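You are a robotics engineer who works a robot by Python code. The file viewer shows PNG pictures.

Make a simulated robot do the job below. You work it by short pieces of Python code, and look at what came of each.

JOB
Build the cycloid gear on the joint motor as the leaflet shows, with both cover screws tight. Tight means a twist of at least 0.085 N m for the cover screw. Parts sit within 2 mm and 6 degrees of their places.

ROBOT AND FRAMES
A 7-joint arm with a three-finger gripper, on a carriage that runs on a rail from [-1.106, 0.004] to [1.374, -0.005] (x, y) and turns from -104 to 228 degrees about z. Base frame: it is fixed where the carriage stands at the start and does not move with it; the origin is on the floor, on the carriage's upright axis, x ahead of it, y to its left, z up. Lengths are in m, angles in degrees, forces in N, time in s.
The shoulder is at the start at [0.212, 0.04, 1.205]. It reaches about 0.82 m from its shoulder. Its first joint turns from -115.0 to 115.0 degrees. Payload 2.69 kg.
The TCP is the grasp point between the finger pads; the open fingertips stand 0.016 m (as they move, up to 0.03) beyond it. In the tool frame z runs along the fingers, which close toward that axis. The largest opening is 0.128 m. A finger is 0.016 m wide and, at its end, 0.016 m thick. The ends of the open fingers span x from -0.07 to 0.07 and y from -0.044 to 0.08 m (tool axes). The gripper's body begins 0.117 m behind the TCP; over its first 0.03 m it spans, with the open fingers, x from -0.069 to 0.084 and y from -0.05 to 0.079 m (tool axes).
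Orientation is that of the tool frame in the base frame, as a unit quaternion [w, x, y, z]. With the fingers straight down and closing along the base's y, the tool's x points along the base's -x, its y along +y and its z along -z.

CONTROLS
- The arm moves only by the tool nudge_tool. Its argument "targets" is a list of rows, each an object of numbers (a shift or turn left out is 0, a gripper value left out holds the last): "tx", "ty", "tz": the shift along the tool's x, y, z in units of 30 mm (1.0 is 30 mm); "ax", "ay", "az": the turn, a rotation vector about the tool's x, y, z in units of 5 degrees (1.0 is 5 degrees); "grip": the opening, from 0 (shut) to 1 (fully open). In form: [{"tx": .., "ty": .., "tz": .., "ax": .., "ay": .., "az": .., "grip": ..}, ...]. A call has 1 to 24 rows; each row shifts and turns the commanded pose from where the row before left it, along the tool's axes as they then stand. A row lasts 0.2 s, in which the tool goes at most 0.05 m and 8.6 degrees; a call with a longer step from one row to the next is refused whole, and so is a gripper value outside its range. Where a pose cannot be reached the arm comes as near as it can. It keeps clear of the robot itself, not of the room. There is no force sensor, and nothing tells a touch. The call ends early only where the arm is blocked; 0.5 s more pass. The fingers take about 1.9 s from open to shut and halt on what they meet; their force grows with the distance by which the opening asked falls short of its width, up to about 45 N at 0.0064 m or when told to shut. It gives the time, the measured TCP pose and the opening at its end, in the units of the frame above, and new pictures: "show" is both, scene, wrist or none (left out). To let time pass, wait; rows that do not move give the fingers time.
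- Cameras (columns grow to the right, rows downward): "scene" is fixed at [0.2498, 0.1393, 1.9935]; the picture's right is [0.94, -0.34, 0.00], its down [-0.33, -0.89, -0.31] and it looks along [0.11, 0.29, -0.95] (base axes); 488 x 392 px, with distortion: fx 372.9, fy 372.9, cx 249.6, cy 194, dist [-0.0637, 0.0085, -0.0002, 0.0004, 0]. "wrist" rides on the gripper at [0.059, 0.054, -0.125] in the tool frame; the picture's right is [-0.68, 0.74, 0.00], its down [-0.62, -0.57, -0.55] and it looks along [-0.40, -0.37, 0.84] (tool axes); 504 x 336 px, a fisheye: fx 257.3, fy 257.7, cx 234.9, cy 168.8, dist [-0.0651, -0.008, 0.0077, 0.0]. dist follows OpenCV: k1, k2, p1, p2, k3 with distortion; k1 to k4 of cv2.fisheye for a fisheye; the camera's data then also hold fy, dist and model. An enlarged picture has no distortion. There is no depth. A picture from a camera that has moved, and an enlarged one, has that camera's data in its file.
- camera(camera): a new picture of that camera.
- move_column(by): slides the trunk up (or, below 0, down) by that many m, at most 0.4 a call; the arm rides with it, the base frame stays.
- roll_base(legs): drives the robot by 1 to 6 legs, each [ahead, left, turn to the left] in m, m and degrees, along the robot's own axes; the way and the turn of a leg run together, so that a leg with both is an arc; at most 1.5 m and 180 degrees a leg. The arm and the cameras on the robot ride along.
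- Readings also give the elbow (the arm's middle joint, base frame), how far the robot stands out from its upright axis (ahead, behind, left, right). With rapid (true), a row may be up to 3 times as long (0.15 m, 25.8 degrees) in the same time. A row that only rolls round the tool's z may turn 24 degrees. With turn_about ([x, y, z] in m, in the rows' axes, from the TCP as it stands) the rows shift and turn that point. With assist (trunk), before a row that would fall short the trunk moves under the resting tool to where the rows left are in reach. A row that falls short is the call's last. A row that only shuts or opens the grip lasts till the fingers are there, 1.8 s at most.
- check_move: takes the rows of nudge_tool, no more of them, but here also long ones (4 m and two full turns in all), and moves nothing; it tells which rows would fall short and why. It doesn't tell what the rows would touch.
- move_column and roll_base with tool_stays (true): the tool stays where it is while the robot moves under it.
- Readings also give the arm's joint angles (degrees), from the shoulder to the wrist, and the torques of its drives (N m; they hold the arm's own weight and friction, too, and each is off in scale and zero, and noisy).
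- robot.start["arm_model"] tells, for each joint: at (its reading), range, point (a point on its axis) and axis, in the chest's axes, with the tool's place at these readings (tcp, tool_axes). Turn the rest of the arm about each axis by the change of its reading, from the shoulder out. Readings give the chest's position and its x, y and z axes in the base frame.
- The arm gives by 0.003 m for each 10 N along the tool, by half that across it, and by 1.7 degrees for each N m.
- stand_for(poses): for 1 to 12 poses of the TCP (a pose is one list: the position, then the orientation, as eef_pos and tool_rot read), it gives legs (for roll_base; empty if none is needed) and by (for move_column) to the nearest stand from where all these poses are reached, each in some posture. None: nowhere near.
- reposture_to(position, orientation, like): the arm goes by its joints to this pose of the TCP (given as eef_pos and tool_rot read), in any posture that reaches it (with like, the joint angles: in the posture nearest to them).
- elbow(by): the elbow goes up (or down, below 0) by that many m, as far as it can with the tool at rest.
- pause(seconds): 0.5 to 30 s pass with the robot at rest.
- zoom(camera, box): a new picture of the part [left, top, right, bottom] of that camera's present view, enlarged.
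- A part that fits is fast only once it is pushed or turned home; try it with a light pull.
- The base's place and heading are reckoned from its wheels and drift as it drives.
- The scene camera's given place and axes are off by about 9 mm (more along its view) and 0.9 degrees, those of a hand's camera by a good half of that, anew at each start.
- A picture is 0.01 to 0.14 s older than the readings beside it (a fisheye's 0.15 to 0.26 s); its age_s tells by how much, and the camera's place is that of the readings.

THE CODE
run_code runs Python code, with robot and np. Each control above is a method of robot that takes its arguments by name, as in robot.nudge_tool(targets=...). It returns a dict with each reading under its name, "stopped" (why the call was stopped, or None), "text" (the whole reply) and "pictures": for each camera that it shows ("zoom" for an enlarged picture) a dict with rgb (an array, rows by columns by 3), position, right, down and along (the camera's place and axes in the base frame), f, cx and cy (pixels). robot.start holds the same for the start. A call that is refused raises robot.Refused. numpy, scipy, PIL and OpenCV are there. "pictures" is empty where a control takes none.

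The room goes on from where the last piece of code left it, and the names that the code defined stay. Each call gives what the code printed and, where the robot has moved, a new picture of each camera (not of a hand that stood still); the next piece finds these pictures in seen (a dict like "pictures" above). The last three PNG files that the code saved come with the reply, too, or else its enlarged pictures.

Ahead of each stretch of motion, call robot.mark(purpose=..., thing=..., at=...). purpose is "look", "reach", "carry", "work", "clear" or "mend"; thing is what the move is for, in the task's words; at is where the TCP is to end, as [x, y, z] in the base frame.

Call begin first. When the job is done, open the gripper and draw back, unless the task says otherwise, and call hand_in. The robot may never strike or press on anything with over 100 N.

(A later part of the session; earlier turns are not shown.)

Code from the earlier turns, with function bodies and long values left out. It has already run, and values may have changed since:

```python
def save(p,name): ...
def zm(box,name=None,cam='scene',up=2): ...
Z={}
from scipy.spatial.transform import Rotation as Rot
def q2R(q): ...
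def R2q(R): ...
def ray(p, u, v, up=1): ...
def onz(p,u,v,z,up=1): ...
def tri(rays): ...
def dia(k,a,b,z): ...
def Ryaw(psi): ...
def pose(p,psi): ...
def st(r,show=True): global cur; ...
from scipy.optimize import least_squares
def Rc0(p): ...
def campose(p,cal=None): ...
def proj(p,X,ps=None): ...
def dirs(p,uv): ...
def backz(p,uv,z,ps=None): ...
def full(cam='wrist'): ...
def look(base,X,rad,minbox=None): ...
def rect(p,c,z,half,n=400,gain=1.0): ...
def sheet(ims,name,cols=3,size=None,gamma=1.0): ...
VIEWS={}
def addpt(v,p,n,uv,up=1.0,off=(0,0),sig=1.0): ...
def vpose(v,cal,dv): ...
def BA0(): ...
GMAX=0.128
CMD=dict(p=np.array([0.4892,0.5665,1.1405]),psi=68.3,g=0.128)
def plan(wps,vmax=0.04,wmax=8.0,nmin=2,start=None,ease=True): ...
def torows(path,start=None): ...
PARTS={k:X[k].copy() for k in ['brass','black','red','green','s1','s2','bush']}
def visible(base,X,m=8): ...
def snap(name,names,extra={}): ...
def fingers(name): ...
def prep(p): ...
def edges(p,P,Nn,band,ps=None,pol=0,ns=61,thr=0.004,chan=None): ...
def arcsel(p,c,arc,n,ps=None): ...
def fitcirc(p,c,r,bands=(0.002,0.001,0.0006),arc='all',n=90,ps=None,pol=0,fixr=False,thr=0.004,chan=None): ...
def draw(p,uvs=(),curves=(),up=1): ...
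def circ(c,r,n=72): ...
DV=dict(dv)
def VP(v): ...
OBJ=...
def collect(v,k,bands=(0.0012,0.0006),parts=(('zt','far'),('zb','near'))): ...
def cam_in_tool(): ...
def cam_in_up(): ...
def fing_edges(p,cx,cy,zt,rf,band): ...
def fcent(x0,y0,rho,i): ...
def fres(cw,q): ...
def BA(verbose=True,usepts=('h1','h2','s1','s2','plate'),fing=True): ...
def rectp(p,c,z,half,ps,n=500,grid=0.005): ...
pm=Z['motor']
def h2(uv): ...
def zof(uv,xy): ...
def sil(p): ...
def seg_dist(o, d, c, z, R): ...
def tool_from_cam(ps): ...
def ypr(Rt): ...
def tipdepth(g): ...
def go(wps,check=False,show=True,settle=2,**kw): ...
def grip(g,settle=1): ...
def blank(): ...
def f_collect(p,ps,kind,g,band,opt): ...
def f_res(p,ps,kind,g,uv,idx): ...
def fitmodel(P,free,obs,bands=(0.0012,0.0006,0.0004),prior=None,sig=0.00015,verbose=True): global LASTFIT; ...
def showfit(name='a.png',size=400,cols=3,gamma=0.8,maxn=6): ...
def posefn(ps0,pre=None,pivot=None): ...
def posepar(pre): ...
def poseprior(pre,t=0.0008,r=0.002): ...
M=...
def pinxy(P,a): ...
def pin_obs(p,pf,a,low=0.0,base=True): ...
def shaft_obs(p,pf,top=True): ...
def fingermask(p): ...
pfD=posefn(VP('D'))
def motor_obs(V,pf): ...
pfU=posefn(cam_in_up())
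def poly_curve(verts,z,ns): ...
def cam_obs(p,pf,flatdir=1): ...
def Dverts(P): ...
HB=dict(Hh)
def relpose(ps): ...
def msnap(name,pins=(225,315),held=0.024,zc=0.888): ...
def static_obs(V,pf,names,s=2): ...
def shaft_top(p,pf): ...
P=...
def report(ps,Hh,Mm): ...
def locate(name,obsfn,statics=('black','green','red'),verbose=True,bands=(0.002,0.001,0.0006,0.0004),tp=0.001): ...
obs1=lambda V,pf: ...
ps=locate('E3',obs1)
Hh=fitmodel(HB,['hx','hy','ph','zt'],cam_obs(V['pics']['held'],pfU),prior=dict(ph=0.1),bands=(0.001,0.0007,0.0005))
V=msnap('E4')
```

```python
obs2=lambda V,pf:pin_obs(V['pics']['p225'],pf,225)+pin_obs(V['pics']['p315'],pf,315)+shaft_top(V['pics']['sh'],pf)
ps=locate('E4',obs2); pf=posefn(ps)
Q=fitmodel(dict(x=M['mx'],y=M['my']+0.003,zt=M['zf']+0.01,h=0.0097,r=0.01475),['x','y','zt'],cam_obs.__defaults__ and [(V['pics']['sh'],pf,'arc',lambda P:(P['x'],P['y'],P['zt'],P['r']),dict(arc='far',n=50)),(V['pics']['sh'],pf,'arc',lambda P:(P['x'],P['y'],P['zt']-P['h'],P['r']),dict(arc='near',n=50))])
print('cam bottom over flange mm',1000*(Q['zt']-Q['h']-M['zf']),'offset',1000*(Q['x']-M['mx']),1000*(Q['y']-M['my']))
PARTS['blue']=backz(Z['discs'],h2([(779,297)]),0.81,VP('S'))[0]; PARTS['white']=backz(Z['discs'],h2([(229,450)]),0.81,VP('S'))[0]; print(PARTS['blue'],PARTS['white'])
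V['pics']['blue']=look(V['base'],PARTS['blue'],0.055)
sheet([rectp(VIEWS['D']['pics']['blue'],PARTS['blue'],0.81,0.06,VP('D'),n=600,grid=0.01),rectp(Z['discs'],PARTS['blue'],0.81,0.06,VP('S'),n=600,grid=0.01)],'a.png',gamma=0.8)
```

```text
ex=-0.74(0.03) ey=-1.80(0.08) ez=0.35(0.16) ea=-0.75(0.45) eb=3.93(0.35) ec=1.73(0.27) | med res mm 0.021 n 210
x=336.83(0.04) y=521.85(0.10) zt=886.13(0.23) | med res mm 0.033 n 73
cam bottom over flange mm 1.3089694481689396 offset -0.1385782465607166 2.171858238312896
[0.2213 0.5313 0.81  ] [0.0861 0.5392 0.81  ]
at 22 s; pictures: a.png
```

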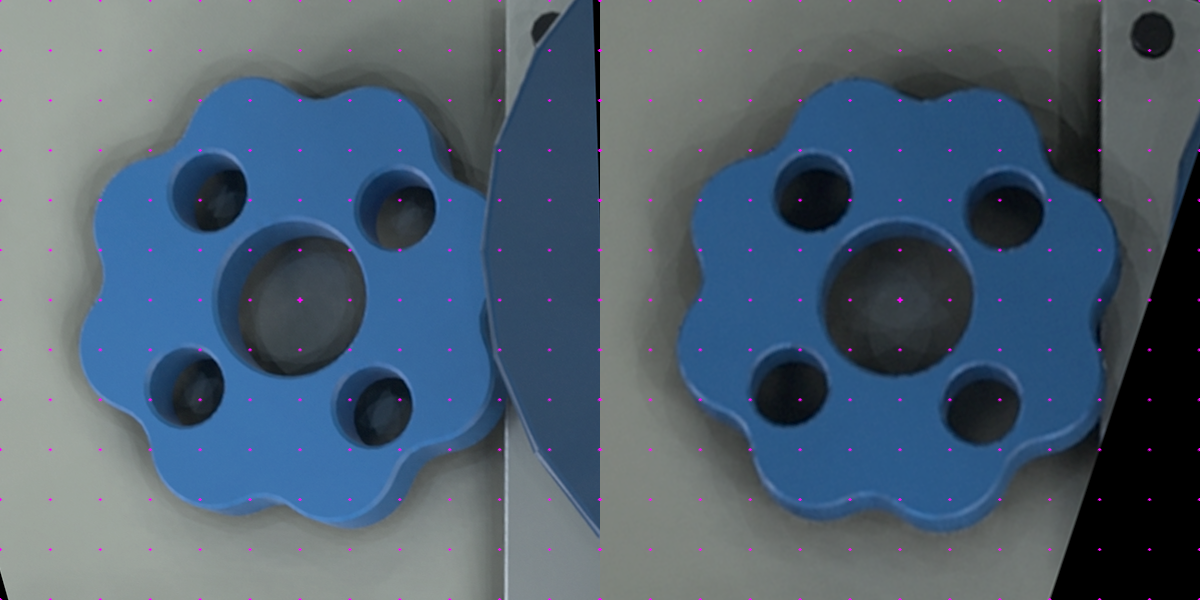

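```python
def objpose(P,pre='o'):
    R=Rot.from_rotvec([P[pre+'a'],P[pre+'b'],0]).as_matrix()@Rot.from_euler('z',P[pre+'c']).as_matrix()
    return np.array([P[pre+'x'],P[pre+'y'],P[pre+'z']]),R
def inobj(pfc,pre='o'):
    def pf(P):
        o,R=pfc(P); t,Ro=objpose(P,pre); return Ro.T@(o-t),Ro.T@R
    return pf
def cyc(P,n=160):
    t=np.linspace(0,2*np.pi,n,endpoint=False); N=9
    C=np.stack([P['R']*np.cos(t)-P['e']*np.cos(N*t),P['R']*np.sin(t)-P['e']*np.sin(N*t)],1)
    T=np.stack([-P['R']*np.sin(t)+N*P['e']*np.sin(N*t),P['R']*np.cos(t)-N*P['e']*np.cos(N*t)],1); T/=np.linalg.norm(T,axis=1)[:,None]
    U=np.stack([T[:,1],-T[:,0]],1); Q=C-P['rr']*U     # valley on +x
    a=P.get('lob',0.0); Rz=np.array([[np.cos(a),-np.sin(a)],[np.sin(a),np.cos(a)]])
    return Q@Rz.T,U@Rz.T
def disc_obs(p,pf,P0,holes=(0,1,2,3),centre=True,s=1,outline=True,hidden=None):
    o,_=pf(P0); Q,U=cyc(P0); v=Q-o[:2]; v/=np.linalg.norm(v,axis=1)[:,None]; dd=(v*U).sum(1)
    far=dd>0.15; near=dd<-0.45
    def cv(sel,zf):
        def g(P):
            Q,U=cyc(P); return np.c_[Q[sel],np.full(sel.sum(),zf(P))],np.c_[U[sel],np.zeros(sel.sum())]
        return g
    ob=[]
    if outline: ob+=[(p,pf,'curve',cv(far,lambda P:0.0),dict(s=s)),(p,pf,'curve',cv(near,lambda P:-P['h']),dict(s=s*1.5))]
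    hc=lambda P,i:(P['Rh']*np.cos(np.pi/2*i),P['Rh']*np.sin(np.pi/2*i))
    for i in holes:
        ob.append((p,pf,'arc',lambda P,i=i:(*hc(P,i),0,P['rh']),dict(arc=(130,230),n=12,s=s)))
        ob.append((p,pf,'arc',lambda P,i=i:(*hc(P,i),-P['h'],P['rh']),dict(arc=(-35,35),n=8,s=s*1.5)))
    if centre:
        ob.append((p,pf,'arc',lambda P:(0,0,0,P['rc']),dict(arc=(115,245),n=20,s=s)))
        ob.append((p,pf,'arc',lambda P:(0,0,-P['h'],P['rc']),dict(arc=(-50,50),n=14,s=s*1.5)))
    return ob
DB=dict(ox=0.2213,oy=0.5308,oz=0.8133,oa=0.0,ob=-0.07,oc=np.radians(39.5),R=0.047,rr=0.0045,e=0.003,h=0.0095,Rh=0.0276,rh=0.0078,rc=0.015,lob=0.0)
views=[(VIEWS['D']['pics']['blue'],inobj(posefn(VP('D'))),1),(V['pics']['blue'],inobj(posefn(V['ps'])),1),(Z['discs'],inobj(posefn(VP('S'))),2.5)]
def drawdisc(p,pf,P):
    Q,U=cyc(P); ps=pf(P); cu=[proj(p,np.c_[np.vstack([Q,Q[:1]]),np.zeros(len(Q)+1)],ps),proj(p,circ([0,0,0],P['rc']),ps)]+[proj(p,circ([P['Rh']*np.cos(a),P['Rh']*np.sin(a),0],P['rh']),ps) for a in np.pi/2*np.arange(4)]
    return draw(p,curves=cu)
po=['ox','oy','oz','oa','ob','oc']
for it in range(2):
    ob=sum([disc_obs(p,pf,DB,s=s) for p,pf,s in views],[])
    DB=fitmodel(DB,po+(['R','rr','e','h','Rh','rh','rc','lob'] if it else []),ob,bands=(0.002,0.001) if it==0 else (0.001,0.0006),prior=dict(oa=0.2,ob=0.2,oc=0.2,lob=0.05))
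showfit(size=440)
```

```text
ox=220.52(0.06) oy=530.72(0.06) oz=812.70(0.15) oa=0.69(1.97) ob=-93.49(1.76) oc=662.85(1.21) | med res mm 0.097 n 711
ox=220.71(0.04) oy=530.55(0.03) oz=813.29(0.10) oa=-1.98(1.10) ob=-98.03(1.22) oc=662.86(0.85) R=48.22(0.22) rr=5.67(0.20) e=2.94(0.02) h=8.66(0.11) Rh=27.61(0.03) rh=7.89(0.04) rc=15.44(0.04) lob=-0.24(1.03) | med res mm 0.020 n 714
at 22 s; pictures: a.png
```

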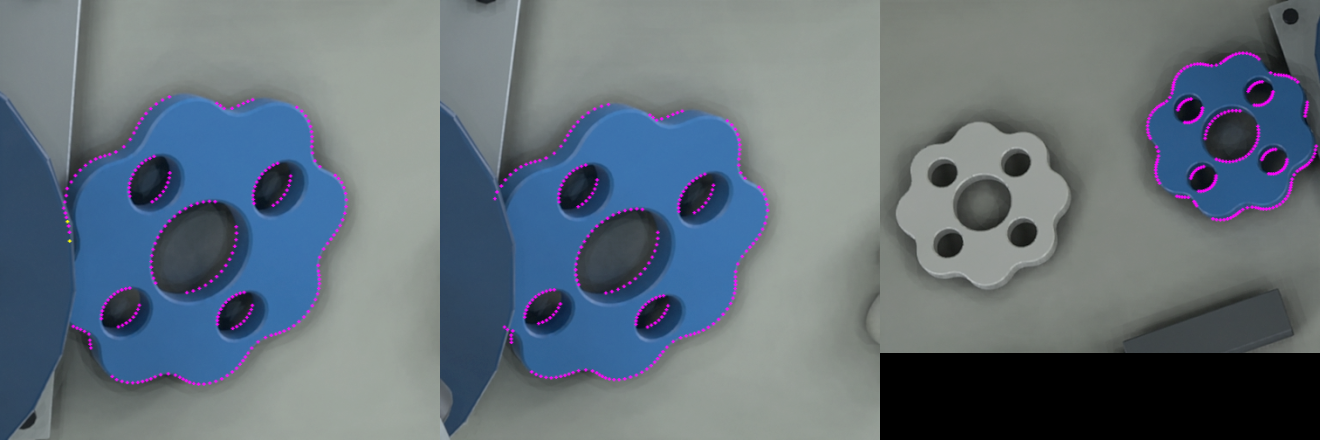

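```python
CMD['t']=np.zeros(2)
def tipdepth(g): return -0.046+np.sqrt(0.0714**2-(g/2-0.0224)**2)+0.0044
def Rfull(psi,t): return Rot.from_rotvec([t[0],t[1],0]).as_matrix()@Ryaw(psi)
def plan(wps,vmax=0.04,wmax=8.0,nmin=2,start=None,ease=True):
    s=start or CMD; P=[np.r_[s['p'],s['psi'],s['g'],s['t']]]
    for w in wps:
        p,psi,g=w[:3]; t=w[3] if len(w)>3 else None; l=P[-1]
        P.append(np.r_[l[:3] if p is None else p, l[3] if psi is None else psi, l[4] if g is None else g, l[5:] if t is None else t])
    P=np.array(P,float)
    seg=np.array([max(np.linalg.norm(b[:3]-a[:3])/vmax,np.hypot(b[3]-a[3],np.degrees(np.linalg.norm(b[5:]-a[5:])))/wmax,abs(b[4]-a[4])/0.013,1e-6) for a,b in zip(P[:-1],P[1:])])
    cum=np.r_[0,np.cumsum(seg)]; Ltot=cum[-1]
    n=max(nmin,int(np.ceil(Ltot+(1.0 if ease and Ltot>1 else 0)-1e-6))); w=np.ones(n)
    if ease and n>=3: w[0]=w[-1]=0.5
    t=np.cumsum(w)/w.sum()*Ltot
    return np.stack([np.interp(t,cum,P[:,i]) for i in range(7)],1)
def torows(path,start=None):
    s=start or CMD; p=np.array(s['p']); R=Rfull(s['psi'],s['t']); g=s['g']; rows=[]
    for q in path:
        R2=Rfull(q[3],q[5:]); d=R.T@(q[:3]-p)/0.03; a=np.degrees(Rot.from_matrix(R.T@R2).as_rotvec())/5
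        row={k:round(float(v),6) for k,v in zip(['tx','ty','tz','ax','ay','az'],np.r_[d,a]) if abs(v)>1e-6} or dict(tx=0.0)
        if abs(q[4]-g)>1e-7: row['grip']=float(np.clip(q[4]/GMAX,0,1))
        rows.append(row); p=q[:3]; R=R2; g=q[4]
    return rows
def runpath(path,show=True,**kw):
    rows=torows(path)
    for i in range(0,len(rows),24):
        r=robot.nudge_tool(targets=rows[i:i+24],**kw); q=path[min(i+24,len(rows))-1]
        CMD.update(p=q[:3].copy(),psi=float(q[3]),g=float(q[4]),t=q[5:].copy()); st(r,show)
        if show: print('   cmd',CMD['p'],round(CMD['psi'],2),'err mm',np.round(1000*(np.array(r['eef_pos'])-CMD['p']),1),'rows',len(rows))
        if r['stopped'] or 'short' in r['text']: print(r['text']); raise RuntimeError('stopped')
    return r
def go(wps,check=False,show=True,settle=2,**kw):
    path=plan(wps,**kw)
    if check:
        rows=torows(path[np.unique(np.linspace(0,len(path)-1,min(24,len(path))).round().astype(int))]); r=robot.check_move(targets=rows); print(len(path),r['text']); return r
    if settle: path=np.vstack([path]+[path[-1:]]*settle)
    return runpath(path,show)
# grasp geometry on a lobed disc: one finger in a valley
def discgrasp(P):
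    Q,_=cyc(dict(P,lob=0.0),2000)
    def f(x):
        return [np.linalg.norm(Q-(np.array([-x[0],0])+x[1]*np.array([np.cos(a),np.sin(a)])),axis=1).min()-0.0078 for a in (0,2*np.pi/3)]
    s=least_squares(f,[0.003,0.051],x_scale=0.001); return s.x
dsh,rho=discgrasp(DB); print('shift',dsh,'gap',2*(rho-0.0078))
# landmarks
for v in ('D','E4'):
    VV=VIEWS[v]
pD=VIEWS['D']; b=V['base']
V['pics']['fl']=look(b,[M['mx'],M['my'],M['zf']],0.075)
for i,(sx,sy) in enumerate([(-1,-1),(1,-1)]): V['pics']['bolt%d'%i]=look(b,[M['mx']+sx*0.066,M['my']+sy*0.066,0.81],0.02)
sheet([rectp(V['pics']['fl'],[M['mx'],M['my']],M['zf'],0.07,V['ps'],n=560,grid=0.01),rectp(pm,[M['mx'],M['my']],M['zf'],0.07,VP('S'),n=560,grid=0.01)],'a.png',gamma=0.8)
sheet([rectp(V['pics']['bolt%d'%i],[M['mx']+sx*0.066,M['my']-0.066],0.808,0.012,V['ps'],n=240,grid=0.002) for i,sx in enumerate((-1,1))],'b.png',gamma=0.8)
```

```text
shift 0.0030075087954159895 gap 0.08524359099091136
at 22 s; pictures: a.png, b.png
```

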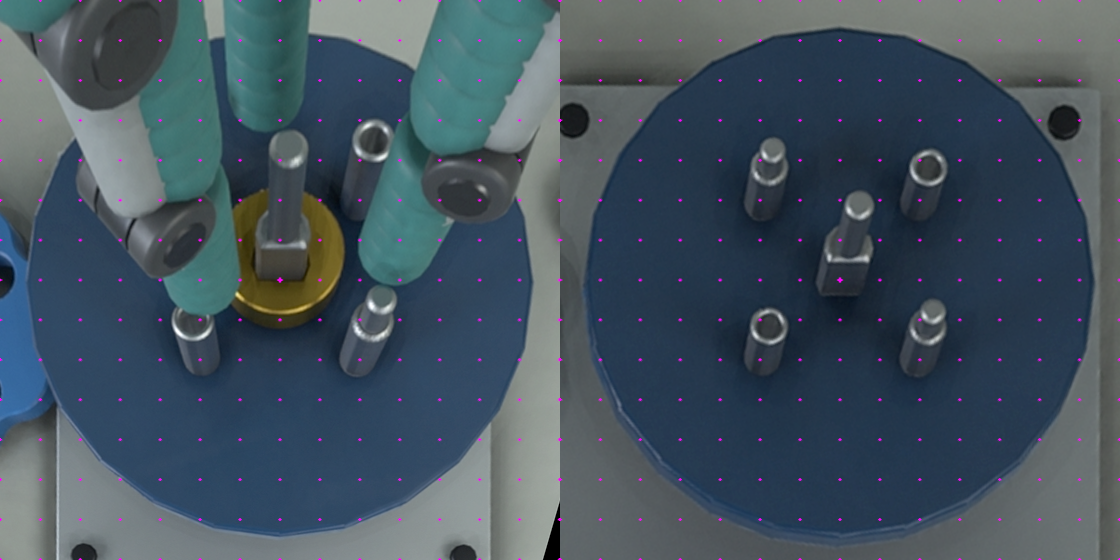

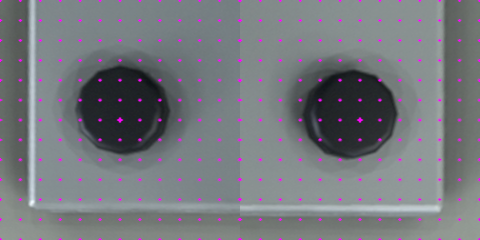

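```python
def flange_obs(p,pf,P0,s=1.5,n=None):
    n=n or NF; o,_=pf(P0); am=P0['th']+(np.arange(n)+0.5)*2*np.pi/n
    dd=(o[0]-P0['mx'])*np.cos(am)+(o[1]-P0['my'])*np.sin(am)-P0['Rf']; sel=np.nonzero(dd<-0.01)[0]
    def g(P):
        a=P['th']+(sel+0.5)*2*np.pi/n; U=np.stack([np.cos(a),np.sin(a),0*a],1); Tt=np.stack([-np.sin(a),np.cos(a),0*a],1); c=np.array([P['mx'],P['my'],P['zf']+P['dzf']])+P['Rf']*np.cos(np.pi/n)*U
        return np.vstack([c+k*Tt for k in(-0.004,0,0.004)]),np.vstack([U]*3)
    return [(p,pf,'curve',g,dict(s=s,thr=0.02))]
def boltxy(P,i):
    a=P['th']+np.radians([225,315,45,135][i]); return P['mx']+P['Rb']*np.cos(a),P['my']+P['Rb']*np.sin(a)
def bolt_obs(p,pf,i,s=1.5):
    return [(p,pf,'arc',lambda P:(*boltxy(P,i),P['zf']-P['db'],P['rb']),dict(arc='far',n=16,s=s,pol=1,thr=0.02)),(p,pf,'arc',lambda P:(*boltxy(P,i),P['zf']-P['db']-P['hb'],P['rb']),dict(arc='near',n=16,s=s,pol=1,thr=0.02))]
M.update(Rf=0.0635,dzf=-0.0005,Rb=0.0924,db=0.066,hb=0.002,rb=0.0043)
pf4=posefn(V['ps'])
for NF in (24,28,32):
    print(NF); P=fitmodel(M,['Rf','dzf'],flange_obs(V['pics']['fl'],pf4,M)+flange_obs(pD['pics']['motor'],pfD,M)+flange_obs(pm,posefn(VP('S')),M,s=5),bands=(0.001,0.0006),prior=dict(dzf=0.0005))
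NF=28
P=fitmodel(M,['Rf','dzf','Rb','db','hb','rb'],flange_obs(V['pics']['fl'],pf4,M)+bolt_obs(V['pics']['bolt0'],pf4,0)+bolt_obs(V['pics']['bolt1'],pf4,1)+sum([bolt_obs(pm,posefn(VP('S')),i,s=4) for i in (1,2,3)],[]),bands=(0.0012,0.0006),prior=dict(dzf=0.0005))
M.update(P)
t_o,Ro=objpose(DB); av=np.radians(135); vdir=Ro@[np.cos(av),np.sin(av),0]; psiB=np.degrees(DB['oc'])+135-90
GB=t_o-dsh*vdir+Ro[:,2]*(-0.0091+0.0025+tipdepth(0.0852)); tB=np.array([DB['oa'],DB['ob']]); print(GB,psiB,tB)
# offset between commanded and seen pose
OFF=np.array([0.0004,0.0013,0.0001])
robot.mark(purpose='reach',thing='blue cycloid disc',at=[float(x) for x in GB])
hov=GB+Ro[:,2]*0.028-OFF
w=[((0.3369,0.5208,0.968),128,None),((0.26,0.528,0.975),108,0.075,tB*0.4),(hov+Ro[:,2]*0.055,90,0.096,tB),(hov,psiB,0.096,tB)]
go(w)
V=snap('F',['blue','white'],extra={'fl':([M['mx'],M['my'],M['zf']],0.075)}); blank()
```

```text
24
Rf=63.83(0.12) dzf=-1.43(0.23) | med res mm 0.015 n 79
28
Rf=63.94(0.10) dzf=-1.68(0.22) | med res mm 0.032 n 98
32
Rf=63.82(0.10) dzf=-1.60(0.23) | med res mm 0.037 n 107
Rf=63.96(0.12) dzf=-1.68(0.24) Rb=92.28(0.06) db=65.87(0.38) hb=2.29(0.71) rb=4.32(0.08) | med res mm 0.038 n 201
[0.2217 0.5302 0.8338] 82.97894141855102 [-0.002 -0.098]
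t=24.2 p [0.2181 0.5324 0.8604] ypr [83.04 -0.43 -5.74] gap 0.0962 stopped None 
   q [-53.0, 12.5, 43.1, 108.1, -19.6, 36.5, 25.4] tau [0.36, -0.3, -14.29, -3.52, -0.06, -0.08, -0.07] base [0.367, -0.0014, 68.3] chestz 1.1406
   cmd [0.2186 0.529  0.8615] 82.98 err mm [-0.5  3.4 -1.1] rows 11
at 24 s; pictures: scene, wrist, a.png
```

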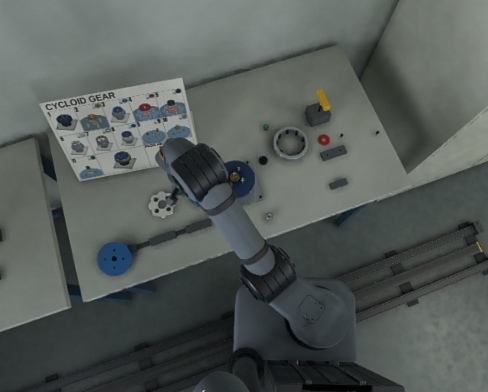

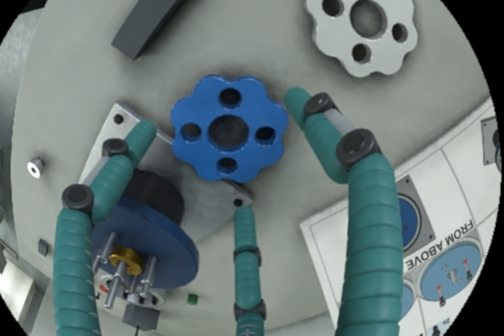

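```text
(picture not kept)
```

```python
DV['F']=np.zeros(6); psF=VP('F'); pfF=inobj(posefn(psF))
DF=fitmodel(DB,po,disc_obs(V['pics']['blue'],pfF,DB),bands=(0.003,0.0015,0.0007),prior=dict(oa=0.01,ob=0.01,oc=0.2))
DF=fitmodel(DF,po+['h','rh','rc'],disc_obs(V['pics']['blue'],pfF,DF),bands=(0.0006,),prior=dict(oa=0.01,ob=0.01,oc=0.2))
tp_,RU=relpose(psF); t_o,Ro=objpose(DF); vdir=Ro@[np.cos(av),np.sin(av),0]
GB=t_o-dsh*vdir+Ro[:,2]*(-0.0091+0.0025+tipdepth(0.0852))
print('tool',tp_,'target',GB,GB-tp_,'normal diff deg',np.degrees(Ro[:,2]-RU[:,2]),'yaw diff',np.degrees(np.arctan2(*(RU.T@vdir)[1::-1]))-90)
# flange polygon
t=np.radians(np.arange(-30,210,0.5)); U=np.stack([np.cos(t),np.sin(t),0*t],1)
uv,off,sg,ok=edges(pm,np.array([M['mx'],M['my'],M['zf']-0.001])+0.0636*U,U,0.001,VP('S'))
for n in (20,24,26,28,30,32): 
    c=np.sum((off[ok]-off[ok].mean())*np.exp(-1j*n*t[ok]))/ok.sum()*2; print(n,round(abs(c)*1000,3),round(np.degrees(np.angle(c))/n,2))
showfit(size=500)
```

```text
ox=221.25(0.06) oy=530.90(0.04) oz=813.56(0.11) oa=2.44(2.19) ob=-91.47(1.96) oc=664.80(1.31) | med res mm 0.042 n 242
ox=221.24(0.06) oy=530.88(0.04) oz=813.60(0.10) oa=2.23(2.03) ob=-90.18(2.03) oc=664.94(1.16) h=8.61(0.15) rh=7.91(0.04) rc=15.46(0.05) | med res mm 0.037 n 242
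tool [0.2173 0.532  0.8604] target [0.2224 0.5305 0.8341] [ 0.0051 -0.0015 -0.0263] normal diff deg [ 0.6229 -0.4577  0.0606] yaw diff 0.0486019379892042
20 0.022 -8.6
24 0.182 0.37
26 0.069 2.24
28 0.078 2.17
30 0.065 1.24
32 0.05 -0.04
at 24 s; pictures: a.png
```

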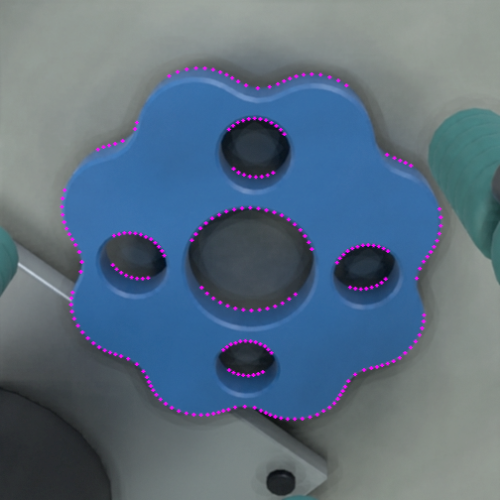

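```python
NF=24
M.update(fitmodel(dict(M,dzf=-0.001),['Rf','dzf'],flange_obs(VIEWS['E4']['pics']['fl'],pf4,M)+flange_obs(pD['pics']['motor'],pfD,M)+flange_obs(pm,posefn(VP('S')),M,s=5),bands=(0.001,0.0006),prior=dict(dzf=0.001)))
go([(CMD['p']+GB-tp_,None,None,CMD['t']+np.radians([0.25,0.4]))],vmax=0.012,settle=1)
grip(0.081,settle=2)
V=snap('G',['blue'])
DV['G']=np.zeros(6)
def heldfit(p,P0,obsfn,free=None,**kw):
    pf=inobj(pfU); return fitmodel(P0,free or po,obsfn(p,pf,P0),**kw)
tp_,RU=relpose(psF)
HD=dict(DF,ox=0.0,oy=dsh,oz=-(-0.0091+0.0025+tipdepth(0.0852)),oa=0.0,ob=0.0,oc=np.radians(90-135))
HD=heldfit(V['pics']['blue'],HD,disc_obs,bands=(0.002,0.001,0.0006),prior=dict(oa=0.05,ob=0.05,oc=0.2))
showfit(size=500)
```

```text
Rf=63.85(0.12) dzf=-1.48(0.23) | med res mm 0.019 n 79
t=25.4 p [0.2241 0.5289 0.8351] ypr [83.12 -0.41 -5.41] gap 0.0962 stopped None 
   q [-52.9, 13.4, 46.5, 109.7, -19.0, 30.1, 27.4] tau [-0.14, 0.06, -14.04, -3.07, -0.14, -0.08, 0.05] base [0.367, -0.0014, 68.3] chestz 1.1406
   cmd [0.2236 0.5275 0.8352] 82.98 err mm [ 0.5  1.4 -0.1] rows 5
t=26.5 p [0.2238 0.5287 0.8354] ypr [83.23 -0.96 -5.3 ] gap 0.0848 stopped None 
   q [-53.3, 13.7, 46.3, 110.2, -19.9, 29.4, 28.7] tau [0.03, -0.09, -13.85, -3.39, -0.03, -0.04, 0.0] base [0.367, -0.0014, 68.3] chestz 1.1406
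ox=0.73(0.05) oy=2.40(0.05) oz=-21.34(0.11) oa=-1.10(1.81) ob=7.44(1.89) oc=-782.78(1.27) | med res mm 0.039 n 217
at 27 s; pictures: scene, wrist, a.png
```

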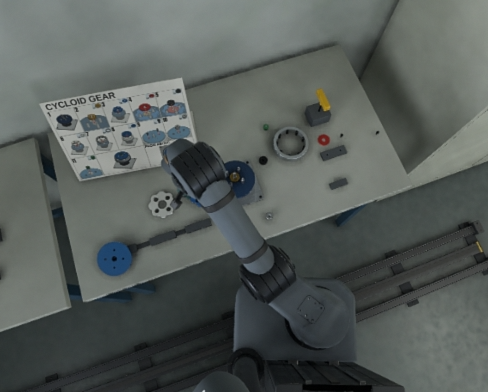

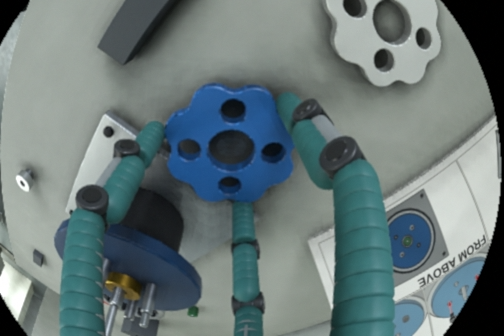

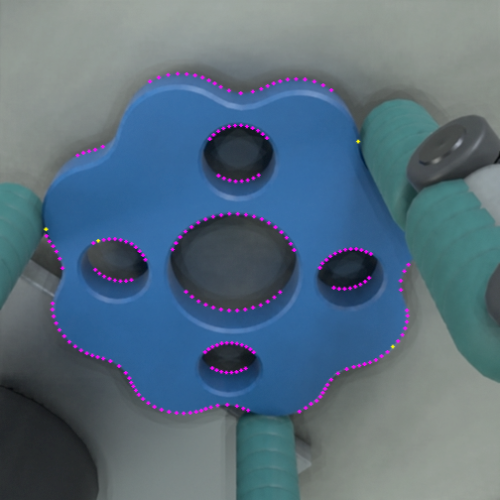

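```python
def target_for(Hh,xy,oc,z):
    psi=np.degrees(oc-Hh['oc']); psi=(psi-CMD['psi']+45)%90-45+CMD['psi']
    return psi
psi=target_for(HD,None,np.radians(45)+M['th'],0)
Rz=lambda a:Rot.from_euler('z',a,degrees=True).as_matrix()
cB=np.array([M['mx'],M['my']+0.003,0]); tp=cB-Rz(psi)@[HD['ox'],HD['oy'],0]; print(psi,tp)
robot.mark(purpose='carry',thing='blue cycloid disc',at=[float(tp[0]),float(tp[1]),0.906])
go([(CMD['p']+[-0.006,0,0.06],None,None),((0.225,0.527,0.96),85,None,(0,-0.05)),((0.27,0.524,0.985),87,None,(0,-0.01)),((tp[0]-0.0004,tp[1]-0.0013-0.001,0.978),psi,None,(0,0))],vmax=0.035)
def dsnap(name,rad=0.055):
    ex={'fl':([M['mx'],M['my'],M['zf']],0.075),'held':(np.array(cur['eef_pos'])-[0,0,0.024],rad)}
    for i in range(4): ex['bolt%d'%i]=([*boltxy(M,i),0.809],0.015)
    return snap(name,[],extra=ex)
V=dsnap('H'); print(list(V['pics']))
sheet([V['pics']['held']['rgb'],V['pics']['fl']['rgb']],'a.png',gamma=0.8)
```

```text
89.56965278002386 [0.3394 0.5219 0.    ]
t=28.8 p [0.3391 0.5206 0.9778] ypr [89.19 -0.   -0.32] gap 0.0848 stopped None 
   q [-39.2, 16.9, 19.3, 116.1, -14.1, 51.9, -12.0] tau [0.07, 0.05, -11.28, -4.81, -0.07, 0.03, 0.01] base [0.3669, -0.0014, 68.3] chestz 1.1407
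   cmd [0.339  0.5196 0.978 ] 89.57 err mm [ 0.1  1.  -0.2] rows 11
['fl', 'held', 'bolt0', 'bolt1', 'bolt2', 'bolt3']
at 29 s; pictures: scene, wrist, a.png
```

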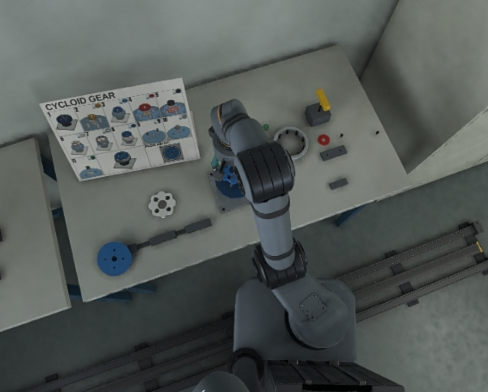

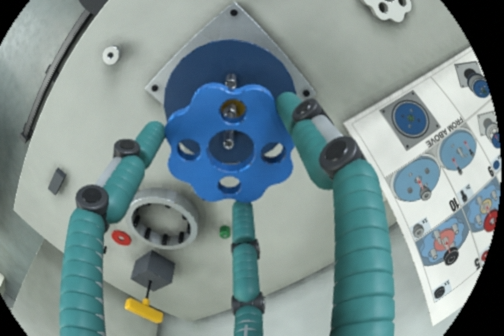

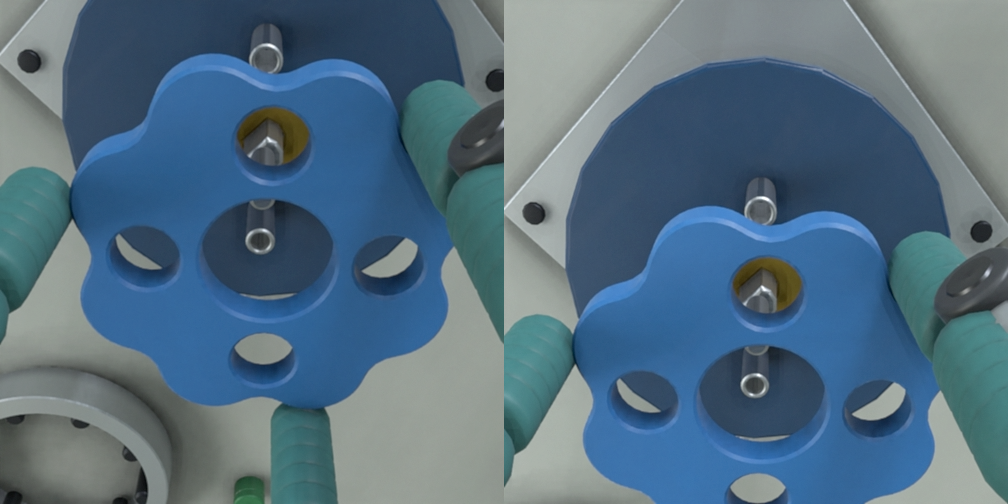

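```python
def land_obs(V,pf,bolts=(0,1,3),pins=(),tops=()):
    P0=dict(M,**posepar('e')); o=flange_obs(V['pics']['fl'],pf,P0)
    for i in bolts:
        if 'bolt%d'%i in V['pics']: o+=bolt_obs(V['pics']['bolt%d'%i],pf,i)
    for a in pins: o+=pin_obs(V['pics']['held'],pf,a)
    for a in tops: o+=pin_obs(V['pics']['held'],pf,a,low=0.02,base=False) if a else shaft_top(V['pics']['held'],pf)
    return o
def discreport(ps,Hh,c,oc,per=90):
    tp_,RU=relpose(ps); t,Ro=objpose(Hh); t=tp_+RU@t; Ro=RU@Ro; bot=t-Ro[:,2]*(Hh['h']+0.0004)
    da=(np.degrees(oc)-np.degrees(np.arctan2(Ro[1,0],Ro[0,0]))+per/2)%per-per/2; d=np.r_[c[:2]-bot[:2],0]
    tilt=np.array([Ro[1,2],-Ro[0,2]])
    print('tool',tp_,'need mm',np.round(d[:2]*1000,2),'deg %.2f'%da,'bottom over flange %.2f'%(1000*(bot[2]-M['zf'])),'tilt corr deg',np.round(np.degrees(tilt),2)); return d,da,bot[2]-M['zf'],tilt
ps=locate('H',lambda V,pf:land_obs(V,pf,pins=(225,),tops=(45,)),statics=('bush','green','red'))
showfit('a.png',size=300,cols=4,maxn=4)
HD=heldfit(V['pics']['held'],HD,disc_obs,bands=(0.001,0.0006),prior=dict(oa=0.02,ob=0.02,oc=0.2))
d,da,hz,tl=discreport(ps,HD,cB,np.radians(45)+M['th'])
```

```text
ex=0.41(0.04) ey=0.46(0.06) ez=0.74(0.08) ea=0.90(0.35) eb=6.75(0.21) ec=-1.96(0.16) | med res mm 0.048 n 333
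ox=0.73(0.05) oy=2.36(0.05) oz=-21.30(0.10) oa=-2.57(1.72) ob=7.12(1.92) oc=-783.13(1.21) | med res mm 0.060 n 216
tool [0.3394 0.5215 0.9791] need mm [-0.1   0.43] deg 0.25 bottom over flange 73.69 tilt corr deg [0.29 0.07]
at 29 s; pictures: a.png
```

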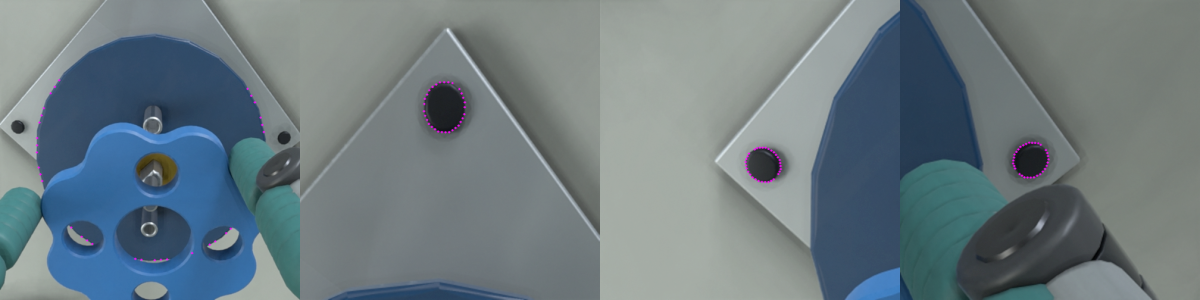

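```python
go([(CMD['p']+[-0.0001,-0.0005,-0.012],CMD['psi']+0.25,None,CMD['t']+tl*0.6),(CMD['p']+[-0.0001,-0.0005,-(hz-0.013)],None,None)],vmax=0.012)
V=dsnap('H2')
ps=locate('H2',lambda V,pf:land_obs(V,pf,tops=(0,135,315,225)),statics=('bush','green','red'))
showfit('a.png',size=300,cols=5,maxn=5)
HD=heldfit(V['pics']['held'],HD,disc_obs,bands=(0.001,0.0006),prior=dict(oa=0.02,ob=0.02,oc=0.2))
d,da,hz,tl=discreport(ps,HD,cB,np.radians(45)+M['th'])
```

```text
t=30.7 p [0.3386 0.5196 0.9178] ypr [89.84 -0.32  0.  ] gap 0.0848 stopped None 
   q [-39.9, 18.2, 27.8, 120.9, -8.9, 36.1, -9.2] tau [0.12, -0.29, -12.18, -3.84, 0.01, -0.01, -0.07] base [0.367, -0.0014, 68.3] chestz 1.1408
   cmd [0.3389 0.5191 0.9173] 89.82 err mm [-0.3  0.5  0.5] rows 9
ex=-1.75(0.04) ey=0.17(0.04) ez=-0.58(0.07) ea=0.39(0.33) eb=2.56(0.19) ec=1.31(0.20) | med res mm 0.079 n 305
ox=0.56(0.05) oy=2.48(0.05) oz=-20.99(0.11) oa=-3.35(2.05) ob=7.39(2.14) oc=-783.69(1.31) | med res mm 0.060 n 210
tool [0.3385 0.5213 0.9177] need mm [1.03 0.77] deg -0.27 bottom over flange 12.59 tilt corr deg [ 0.14 -0.06]
at 31 s; pictures: scene, wrist, a.png
```

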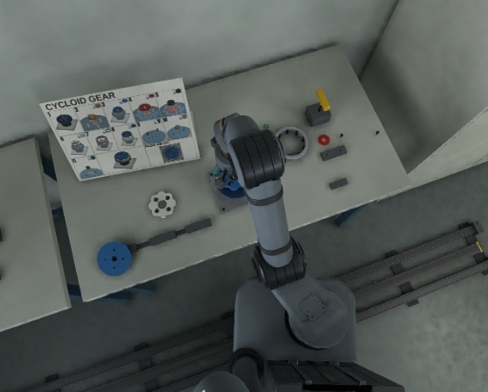

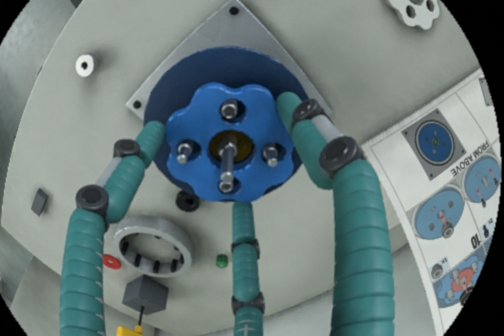

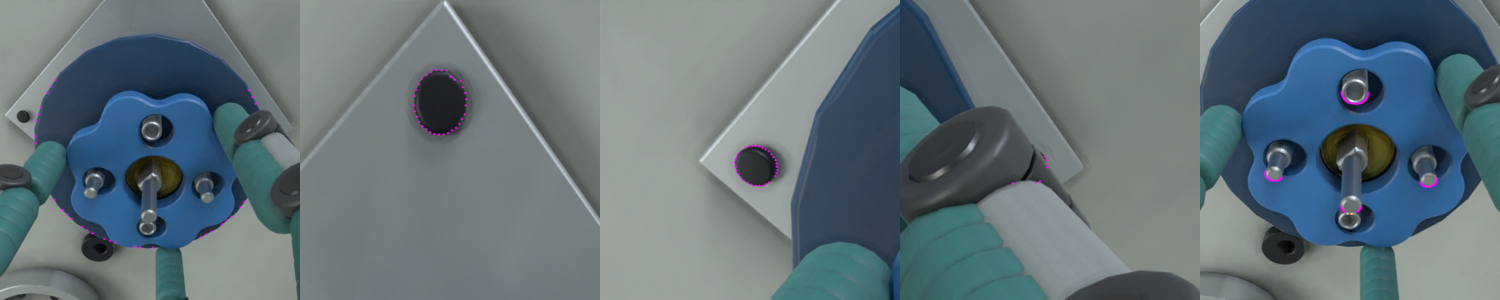

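```python
ps=locate('H2',lambda V,pf:land_obs(V,pf,bolts=(0,1),tops=(0,135,315,225)),statics=())
d2,da,hz,tl=discreport(ps,HD,cB,np.radians(45)+M['th'])
d=(d+d2)/2*0.85
p0=CMD['p'].copy()
path=np.vstack([plan([(p0+d+[0,0,-0.0015],CMD['psi']-0.2,None)],nmin=2)])
s2=dict(CMD,p=path[-1,:3],psi=path[-1,3])
path=np.vstack([path,plan([(p0+d+[0,0,-hz+0.0002],None,None)],vmax=0.003,start=s2)]); path=np.vstack([path,path[-1:],path[-1:]])
runpath(path)
V=dsnap('H3')
ps=locate('H3',lambda V,pf:land_obs(V,pf,bolts=(0,1),tops=(0,135,315,225)),statics=())
HD=heldfit(V['pics']['held'],HD,lambda p,pf,P:disc_obs(p,pf,P,centre=False),bands=(0.001,0.0006),prior=dict(oa=0.02,ob=0.02,oc=0.2))
d,da,hz,tl=discreport(ps,HD,cB,np.radians(45)+M['th']); sheet([V['pics']['held']['rgb']],'a.png',gamma=0.8)
```

```text
ex=-1.59(0.06) ey=0.28(0.06) ez=-0.86(0.08) ea=0.29(0.59) eb=3.77(0.57) ec=0.55(0.60) | med res mm 0.057 n 166
tool [0.3387 0.5214 0.9174] need mm [0.91 0.66] deg -0.23 bottom over flange 12.31 tilt corr deg [ 0.15 -0.12]
t=32.6 p [0.3387 0.5213 0.9065] ypr [90.   -0.49  0.16] gap 0.0848 stopped None 
   q [-39.9, 18.4, 29.8, 121.2, -8.0, 33.1, -8.9] tau [0.62, -0.37, -11.34, -3.35, 0.13, 0.12, -0.04] base [0.367, -0.0014, 68.3] chestz 1.1408
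   cmd [0.3397 0.5197 0.9052] 89.62 err mm [-1.   1.6  1.3] rows 9
ex=0.97(0.05) ey=0.15(0.07) ez=-0.63(0.08) ea=-3.13(0.72) eb=2.05(0.58) ec=-1.29(0.61) | med res mm 0.057 n 170
ox=0.54(0.06) oy=2.44(0.07) oz=-21.15(0.13) oa=-6.70(2.11) ob=1.76(3.15) oc=-782.31(1.59) | med res mm 0.074 n 178
tool [0.3401 0.5223 0.9052] need mm [-0.55 -0.33] deg -0.21 bottom over flange -0.08 tilt corr deg [-0.16  0.01]
at 33 s; pictures: scene, wrist, a.png
```

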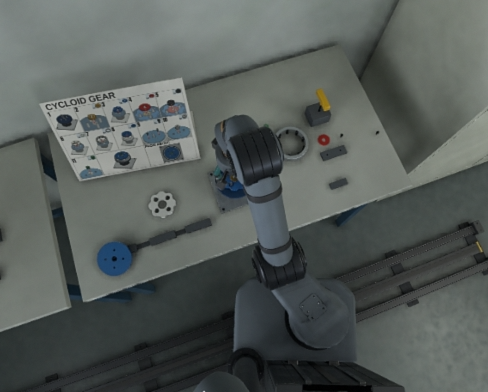

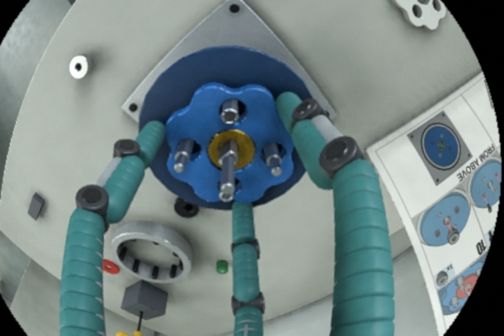

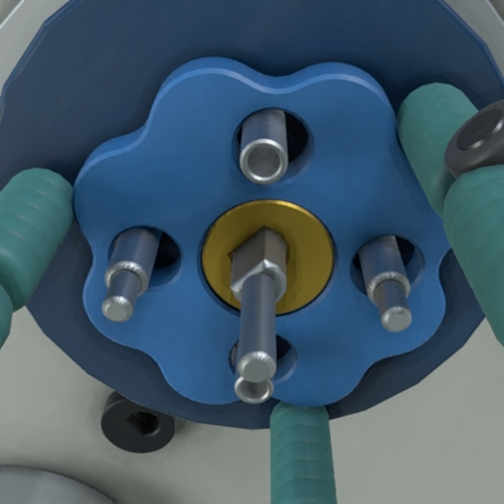

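```python
psS=VP('S'); kh=backz(Z['key'],h2([(402,403)]),0.85,psS)[0]; print('key hole',kh)
def zon(p,uv,xy,ps):
    d=(dirs(p,uv)@ps[1].T)[0]; t=(xy[:2]-ps[0][:2])@d[:2]/(d[:2]@d[:2]); return ps[0]+t*d
kt=zon(Z['key'],h2([(463,228)]),kh,psS); print('handle top',kt, backz(Z['key'],h2([(405,102),(522,352)]),kt[2],psS))
print('block',backz(Z['scr'],h2([(90,529),(412,421)]),0.8105,psS))
PARTS['red']=np.r_[OBJ['red']['c'],0.803]
robot.mark(purpose='clear',thing='blue cycloid disc',at=[0.34,0.521,0.97])
grip(0.094,settle=0)
hovR=np.r_[OBJ['red']['c'],0.856]-OFF
robot.mark(purpose='reach',thing='red spacer washer',at=[0.6853,0.5767,0.830])
w=[((0.3397,0.5197,0.97),87,None),((0.45,0.54,0.985),75,0.07,(0,0)),((0.64,0.565,0.95),58,0.052),(hovR+[0,0,0.04],52,None),(hovR,52,None)]
go(w,check=True)
go(w)
V=snap('I',['red','s1','s2']); 
sheet([V['pics']['red']['rgb']],'a.png',gamma=0.8)
```

```text
key hole [0.6969 0.6674 0.85  ]
handle top [0.6965 0.6676 0.9314] [[0.697  0.7039 0.9314]
 [0.6965 0.6324 0.9314]]
block [[0.6524 0.5322 0.8105]
 [0.7411 0.5319 0.8105]]
t=33.3 p [0.3387 0.5216 0.9039] ypr [89.92 -0.24 -0.24] gap 0.094 stopped None 
   q [-40.2, 18.4, 30.1, 121.0, -9.0, 33.3, -7.9] tau [-0.28, -0.29, -11.92, -3.77, -0.08, -0.02, 0.01] base [0.367, -0.0014, 68.3] chestz 1.1407
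14 every row is in reach
t=36.5 p [0.6847 0.5738 0.8568] ypr [51.85 -0.05 -0.15] gap 0.0522 stopped None 
   q [-8.0, 21.4, 56.0, 78.0, -14.4, 53.7, -11.0] tau [-0.49, 0.02, -16.91, -4.92, 0.08, -0.15, 0.04] base [0.367, -0.0014, 68.3] chestz 1.1408
   cmd [0.6849 0.5754 0.8559] 52.0 err mm [-0.2 -1.6  0.9] rows 16
at 37 s; pictures: scene, wrist, a.png
```

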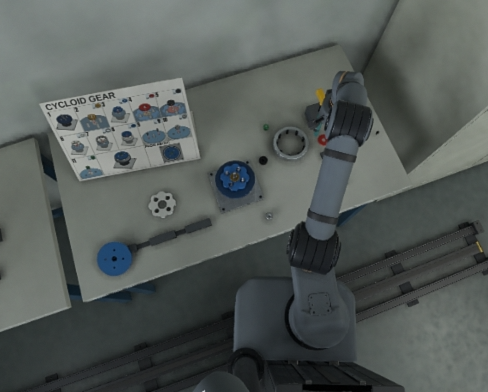

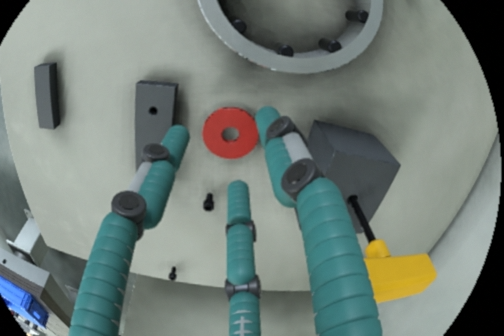

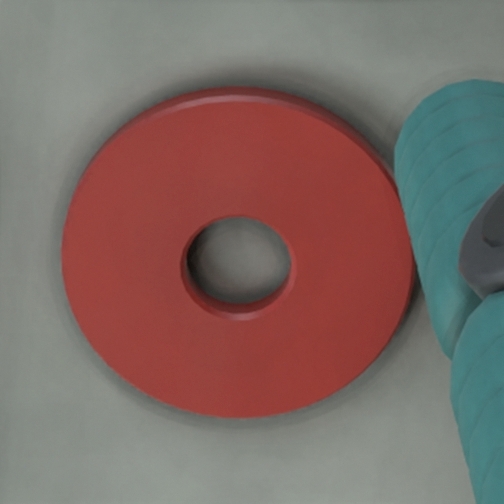

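```python
def wash_obs(p,pf,P0=None):
    return [(p,pf,'arc',lambda P:(0,0,0,P['r']),dict(arc='far',n=50)),(p,pf,'arc',lambda P:(0,0,-P['h'],P['r']),dict(arc='near',n=50)),
            (p,pf,'arc',lambda P:(0,0,-P['c'],P['ri']),dict(arc=(115,245),n=20)),(p,pf,'arc',lambda P:(0,0,-P['h']+P['c'],P['ri']),dict(arc=(-60,60),n=20))]
DV['I']=np.zeros(6); psI=VP('I')
WR=dict(ox=0.6853,oy=0.5767,oz=0.8035,oa=0.0,ob=0.0,oc=0.0,r=OBJ['red']['r'],h=0.0034,ri=0.0064,c=0.0002)
WR=fitmodel(WR,['ox','oy','oz','h','ri'],wash_obs(V['pics']['red'],inobj(posefn(psI))),bands=(0.003,0.0015,0.0006))
tp_,RU=relpose(psI); print(tp_,OBJ['red']['r'])
showfit(size=400)
```

```text
ox=685.89(0.20) oy=574.94(0.03) oz=805.33(0.32) h=0.32(0.24) ri=6.37(0.07) | med res mm 0.026 n 132
[0.685  0.5734 0.856 ] 0.02126755579716345
at 37 s; pictures: a.png
```

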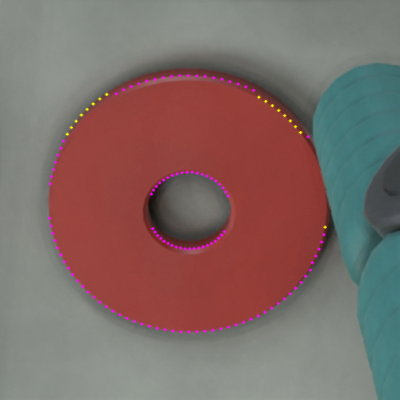

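```python
RED=[1,-0.5,-0.5]
def wash_obs(p,pf,P0=None):
    return [(p,pf,'arc',lambda P:(0,0,0,P['r']),dict(arc='far',n=50,chan=RED,pol=-1)),(p,pf,'arc',lambda P:(0,0,-P['h'],P['r']),dict(arc='near',n=50,chan=RED,pol=-1)),
            (p,pf,'arc',lambda P:(0,0,-P['c'],P['ri']),dict(arc=(115,245),n=20,chan=RED,pol=1)),(p,pf,'arc',lambda P:(0,0,-P['h']+P['c'],P['ri']),dict(arc=(-60,60),n=20,chan=RED,pol=1))]
WR.update(h=0.0034,oz=0.8035,ox=0.6865)
WR=fitmodel(WR,['ox','oy','oz','h','ri'],wash_obs(V['pics']['red'],inobj(posefn(psI))),bands=(0.003,0.0015,0.0006))
print('rel',np.array([WR['ox'],WR['oy'],WR['oz']])-tp_, tipdepth(0.0425),tipdepth(0.052))
showfit(size=400)
```

```text
ox=685.87(0.17) oy=574.97(0.03) oz=805.38(0.27) h=3.11(0.24) ri=6.40(0.06) | med res mm 0.021 n 132
rel [ 0.0008  0.0016 -0.0506] 0.02979073819481068 0.029709185944028285
at 37 s; pictures: a.png
```

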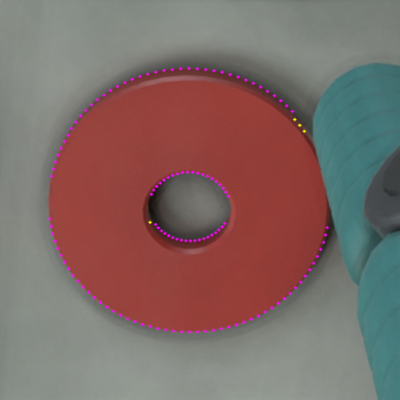

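```python
go([(CMD['p']+[0.0008,0.0016,-0.012],None,None),(CMD['p']+[0.0008,0.0016,-0.0246],None,0.048)],vmax=0.008,settle=2)
V=snap('J',['red']); 
HW=dict(WR,ox=0.0,oy=0.0,oz=-0.0262)
HW=heldfit(V['pics']['red'],HW,wash_obs,free=['ox','oy','oz'],bands=(0.002,0.001,0.0006)); blank()
```

```text
t=38.0 p [0.6861 0.5785 0.8308] ypr [51.7  -0.26  0.  ] gap 0.0476 stopped None 
   q [-8.1, 21.4, 59.6, 76.9, -13.3, 50.4, -10.0] tau [-0.07, -0.3, -17.39, -4.29, 0.01, -0.03, 0.02] base [0.367, -0.0014, 68.3] chestz 1.1408
   cmd [0.6857 0.577  0.8313] 52.0 err mm [ 0.4  1.5 -0.5] rows 7
ox=-1.21(0.05) oy=-1.05(0.05) oz=-25.86(0.12) | med res mm 0.031 n 133
at 38 s; pictures: scene, wrist, a.png
```

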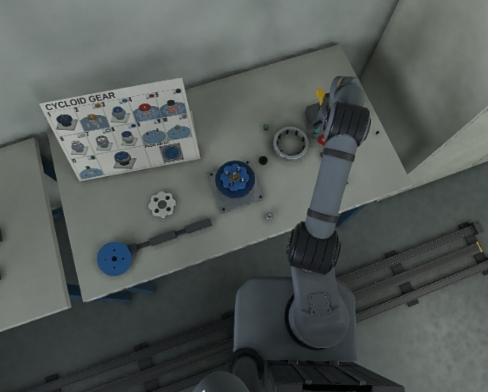

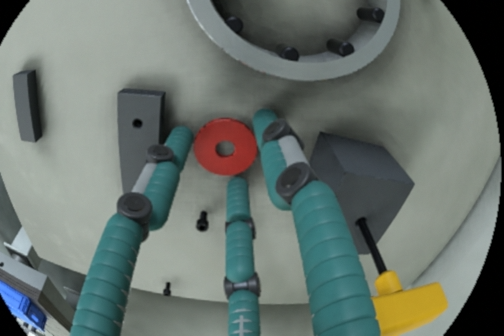

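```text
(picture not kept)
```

```python
runpath(np.array([np.r_[CMD['p']+[0,-0.0005,-0.0005],CMD['psi'],CMD['g'],CMD['t']]]),show=False) if False else None
rows=torows(np.array([np.r_[CMD['p']+[0,-0.0006,-0.0005],CMD['psi'],CMD['g'],CMD['t']]]))+[dict(grip=0.0385/GMAX),dict(tx=0.0),dict(tx=0.0)]
st(robot.nudge_tool(targets=rows)); CMD['p']=CMD['p']+[0,-0.0006,-0.0005]; CMD['g']=0.0385
V=snap('J2',['red']); HW=heldfit(V['pics']['red'],HW,wash_obs,free=['ox','oy','oz'],bands=(0.002,0.001,0.0006))
robot.mark(purpose='carry',thing='red spacer washer',at=[0.337,0.5197,0.931])
go([(CMD['p']+[0,0,0.03],None,None)],vmax=0.015,settle=0)
V=snap('J3',[],extra={'held':(np.array(cur['eef_pos'])-[0,0,0.026],0.03)}); HW=heldfit(V['pics']['held'],HW,wash_obs,free=['ox','oy','oz'],bands=(0.002,0.001,0.0006))
sheet([V['pics']['held']['rgb']],'a.png',gamma=0.8)
```

```text
t=39.1 p [0.686  0.5785 0.8309] ypr [51.7  -0.26  0.  ] gap 0.0421 stopped None 
   q [-8.1, 21.4, 59.6, 76.9, -13.3, 50.4, -10.0] tau [-0.11, -0.25, -17.2, -4.66, 0.01, -0.05, 0.0] base [0.367, -0.0014, 68.3] chestz 1.1408
ox=-0.05(0.05) oy=-0.20(0.07) oz=-26.09(0.15) | med res mm 0.040 n 112
t=40.1 p [0.6872 0.5774 0.8593] ypr [51.8   0.15 -0.05] gap 0.0421 stopped None 
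   q [-7.5, 20.6, 55.8, 77.1, -14.8, 55.0, -11.0] tau [-0.14, 0.13, -16.97, -5.1, 0.07, -0.09, -0.03] base [0.367, -0.0014, 68.3] chestz 1.1407
   cmd [0.6857 0.5764 0.8608] 52.0 err mm [ 1.5  1.  -1.5] rows 3
ox=0.01(0.06) oy=-0.29(0.08) oz=-26.32(0.17) | med res mm 0.047 n 110
at 40 s; pictures: scene, wrist, a.png
```

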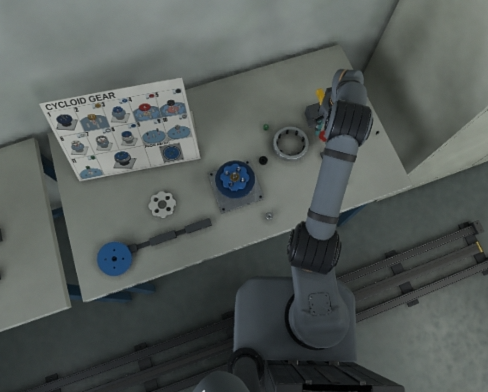

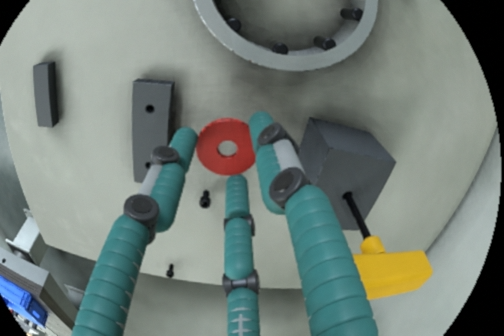

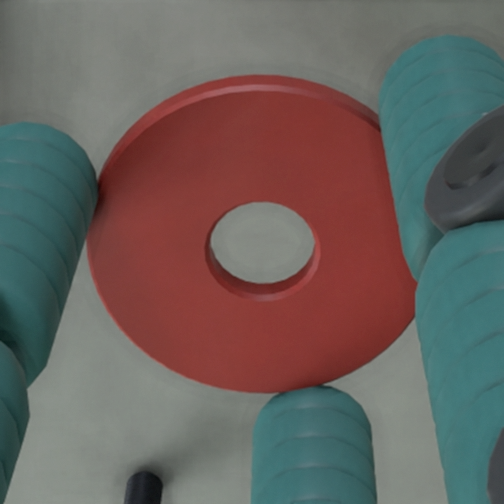

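```python
w=[((0.67,0.568,0.92),54,None),((0.58,0.55,0.975),60,None),((0.42,0.528,0.985),70,None),((M['mx']-0.0004,M['my']-0.0012,0.975),75,None)]
go(w,vmax=0.035)
def wsnap(name,rad=0.03):
    ex={'fl':([M['mx'],M['my'],M['zf']],0.075),'held':(np.array(cur['eef_pos'])-[0,0,0.026],rad),'mid':([M['mx'],M['my'],M['zf']+0.025],0.04)}
    for i in range(4): ex['bolt%d'%i]=([*boltxy(M,i),0.809],0.015)
    return snap(name,[],extra=ex)
V=wsnap('K')
sheet([V['pics']['held']['rgb'],V['pics']['mid']['rgb']],'a.png',gamma=0.8)
```

```text
t=43.3 p [0.335  0.5206 0.9744] ypr [75.05 -0.07  0.09] gap 0.0421 stopped None 
   q [-40.5, 18.3, 19.5, 116.7, -13.3, 50.9, 2.2] tau [0.28, -0.3, -10.91, -4.79, 0.11, 0.01, -0.08] base [0.367, -0.0014, 68.3] chestz 1.1395
   cmd [0.3366 0.5185 0.975 ] 75.0 err mm [-1.6  2.1 -0.6] rows 15
at 43 s; pictures: scene, wrist, a.png
```

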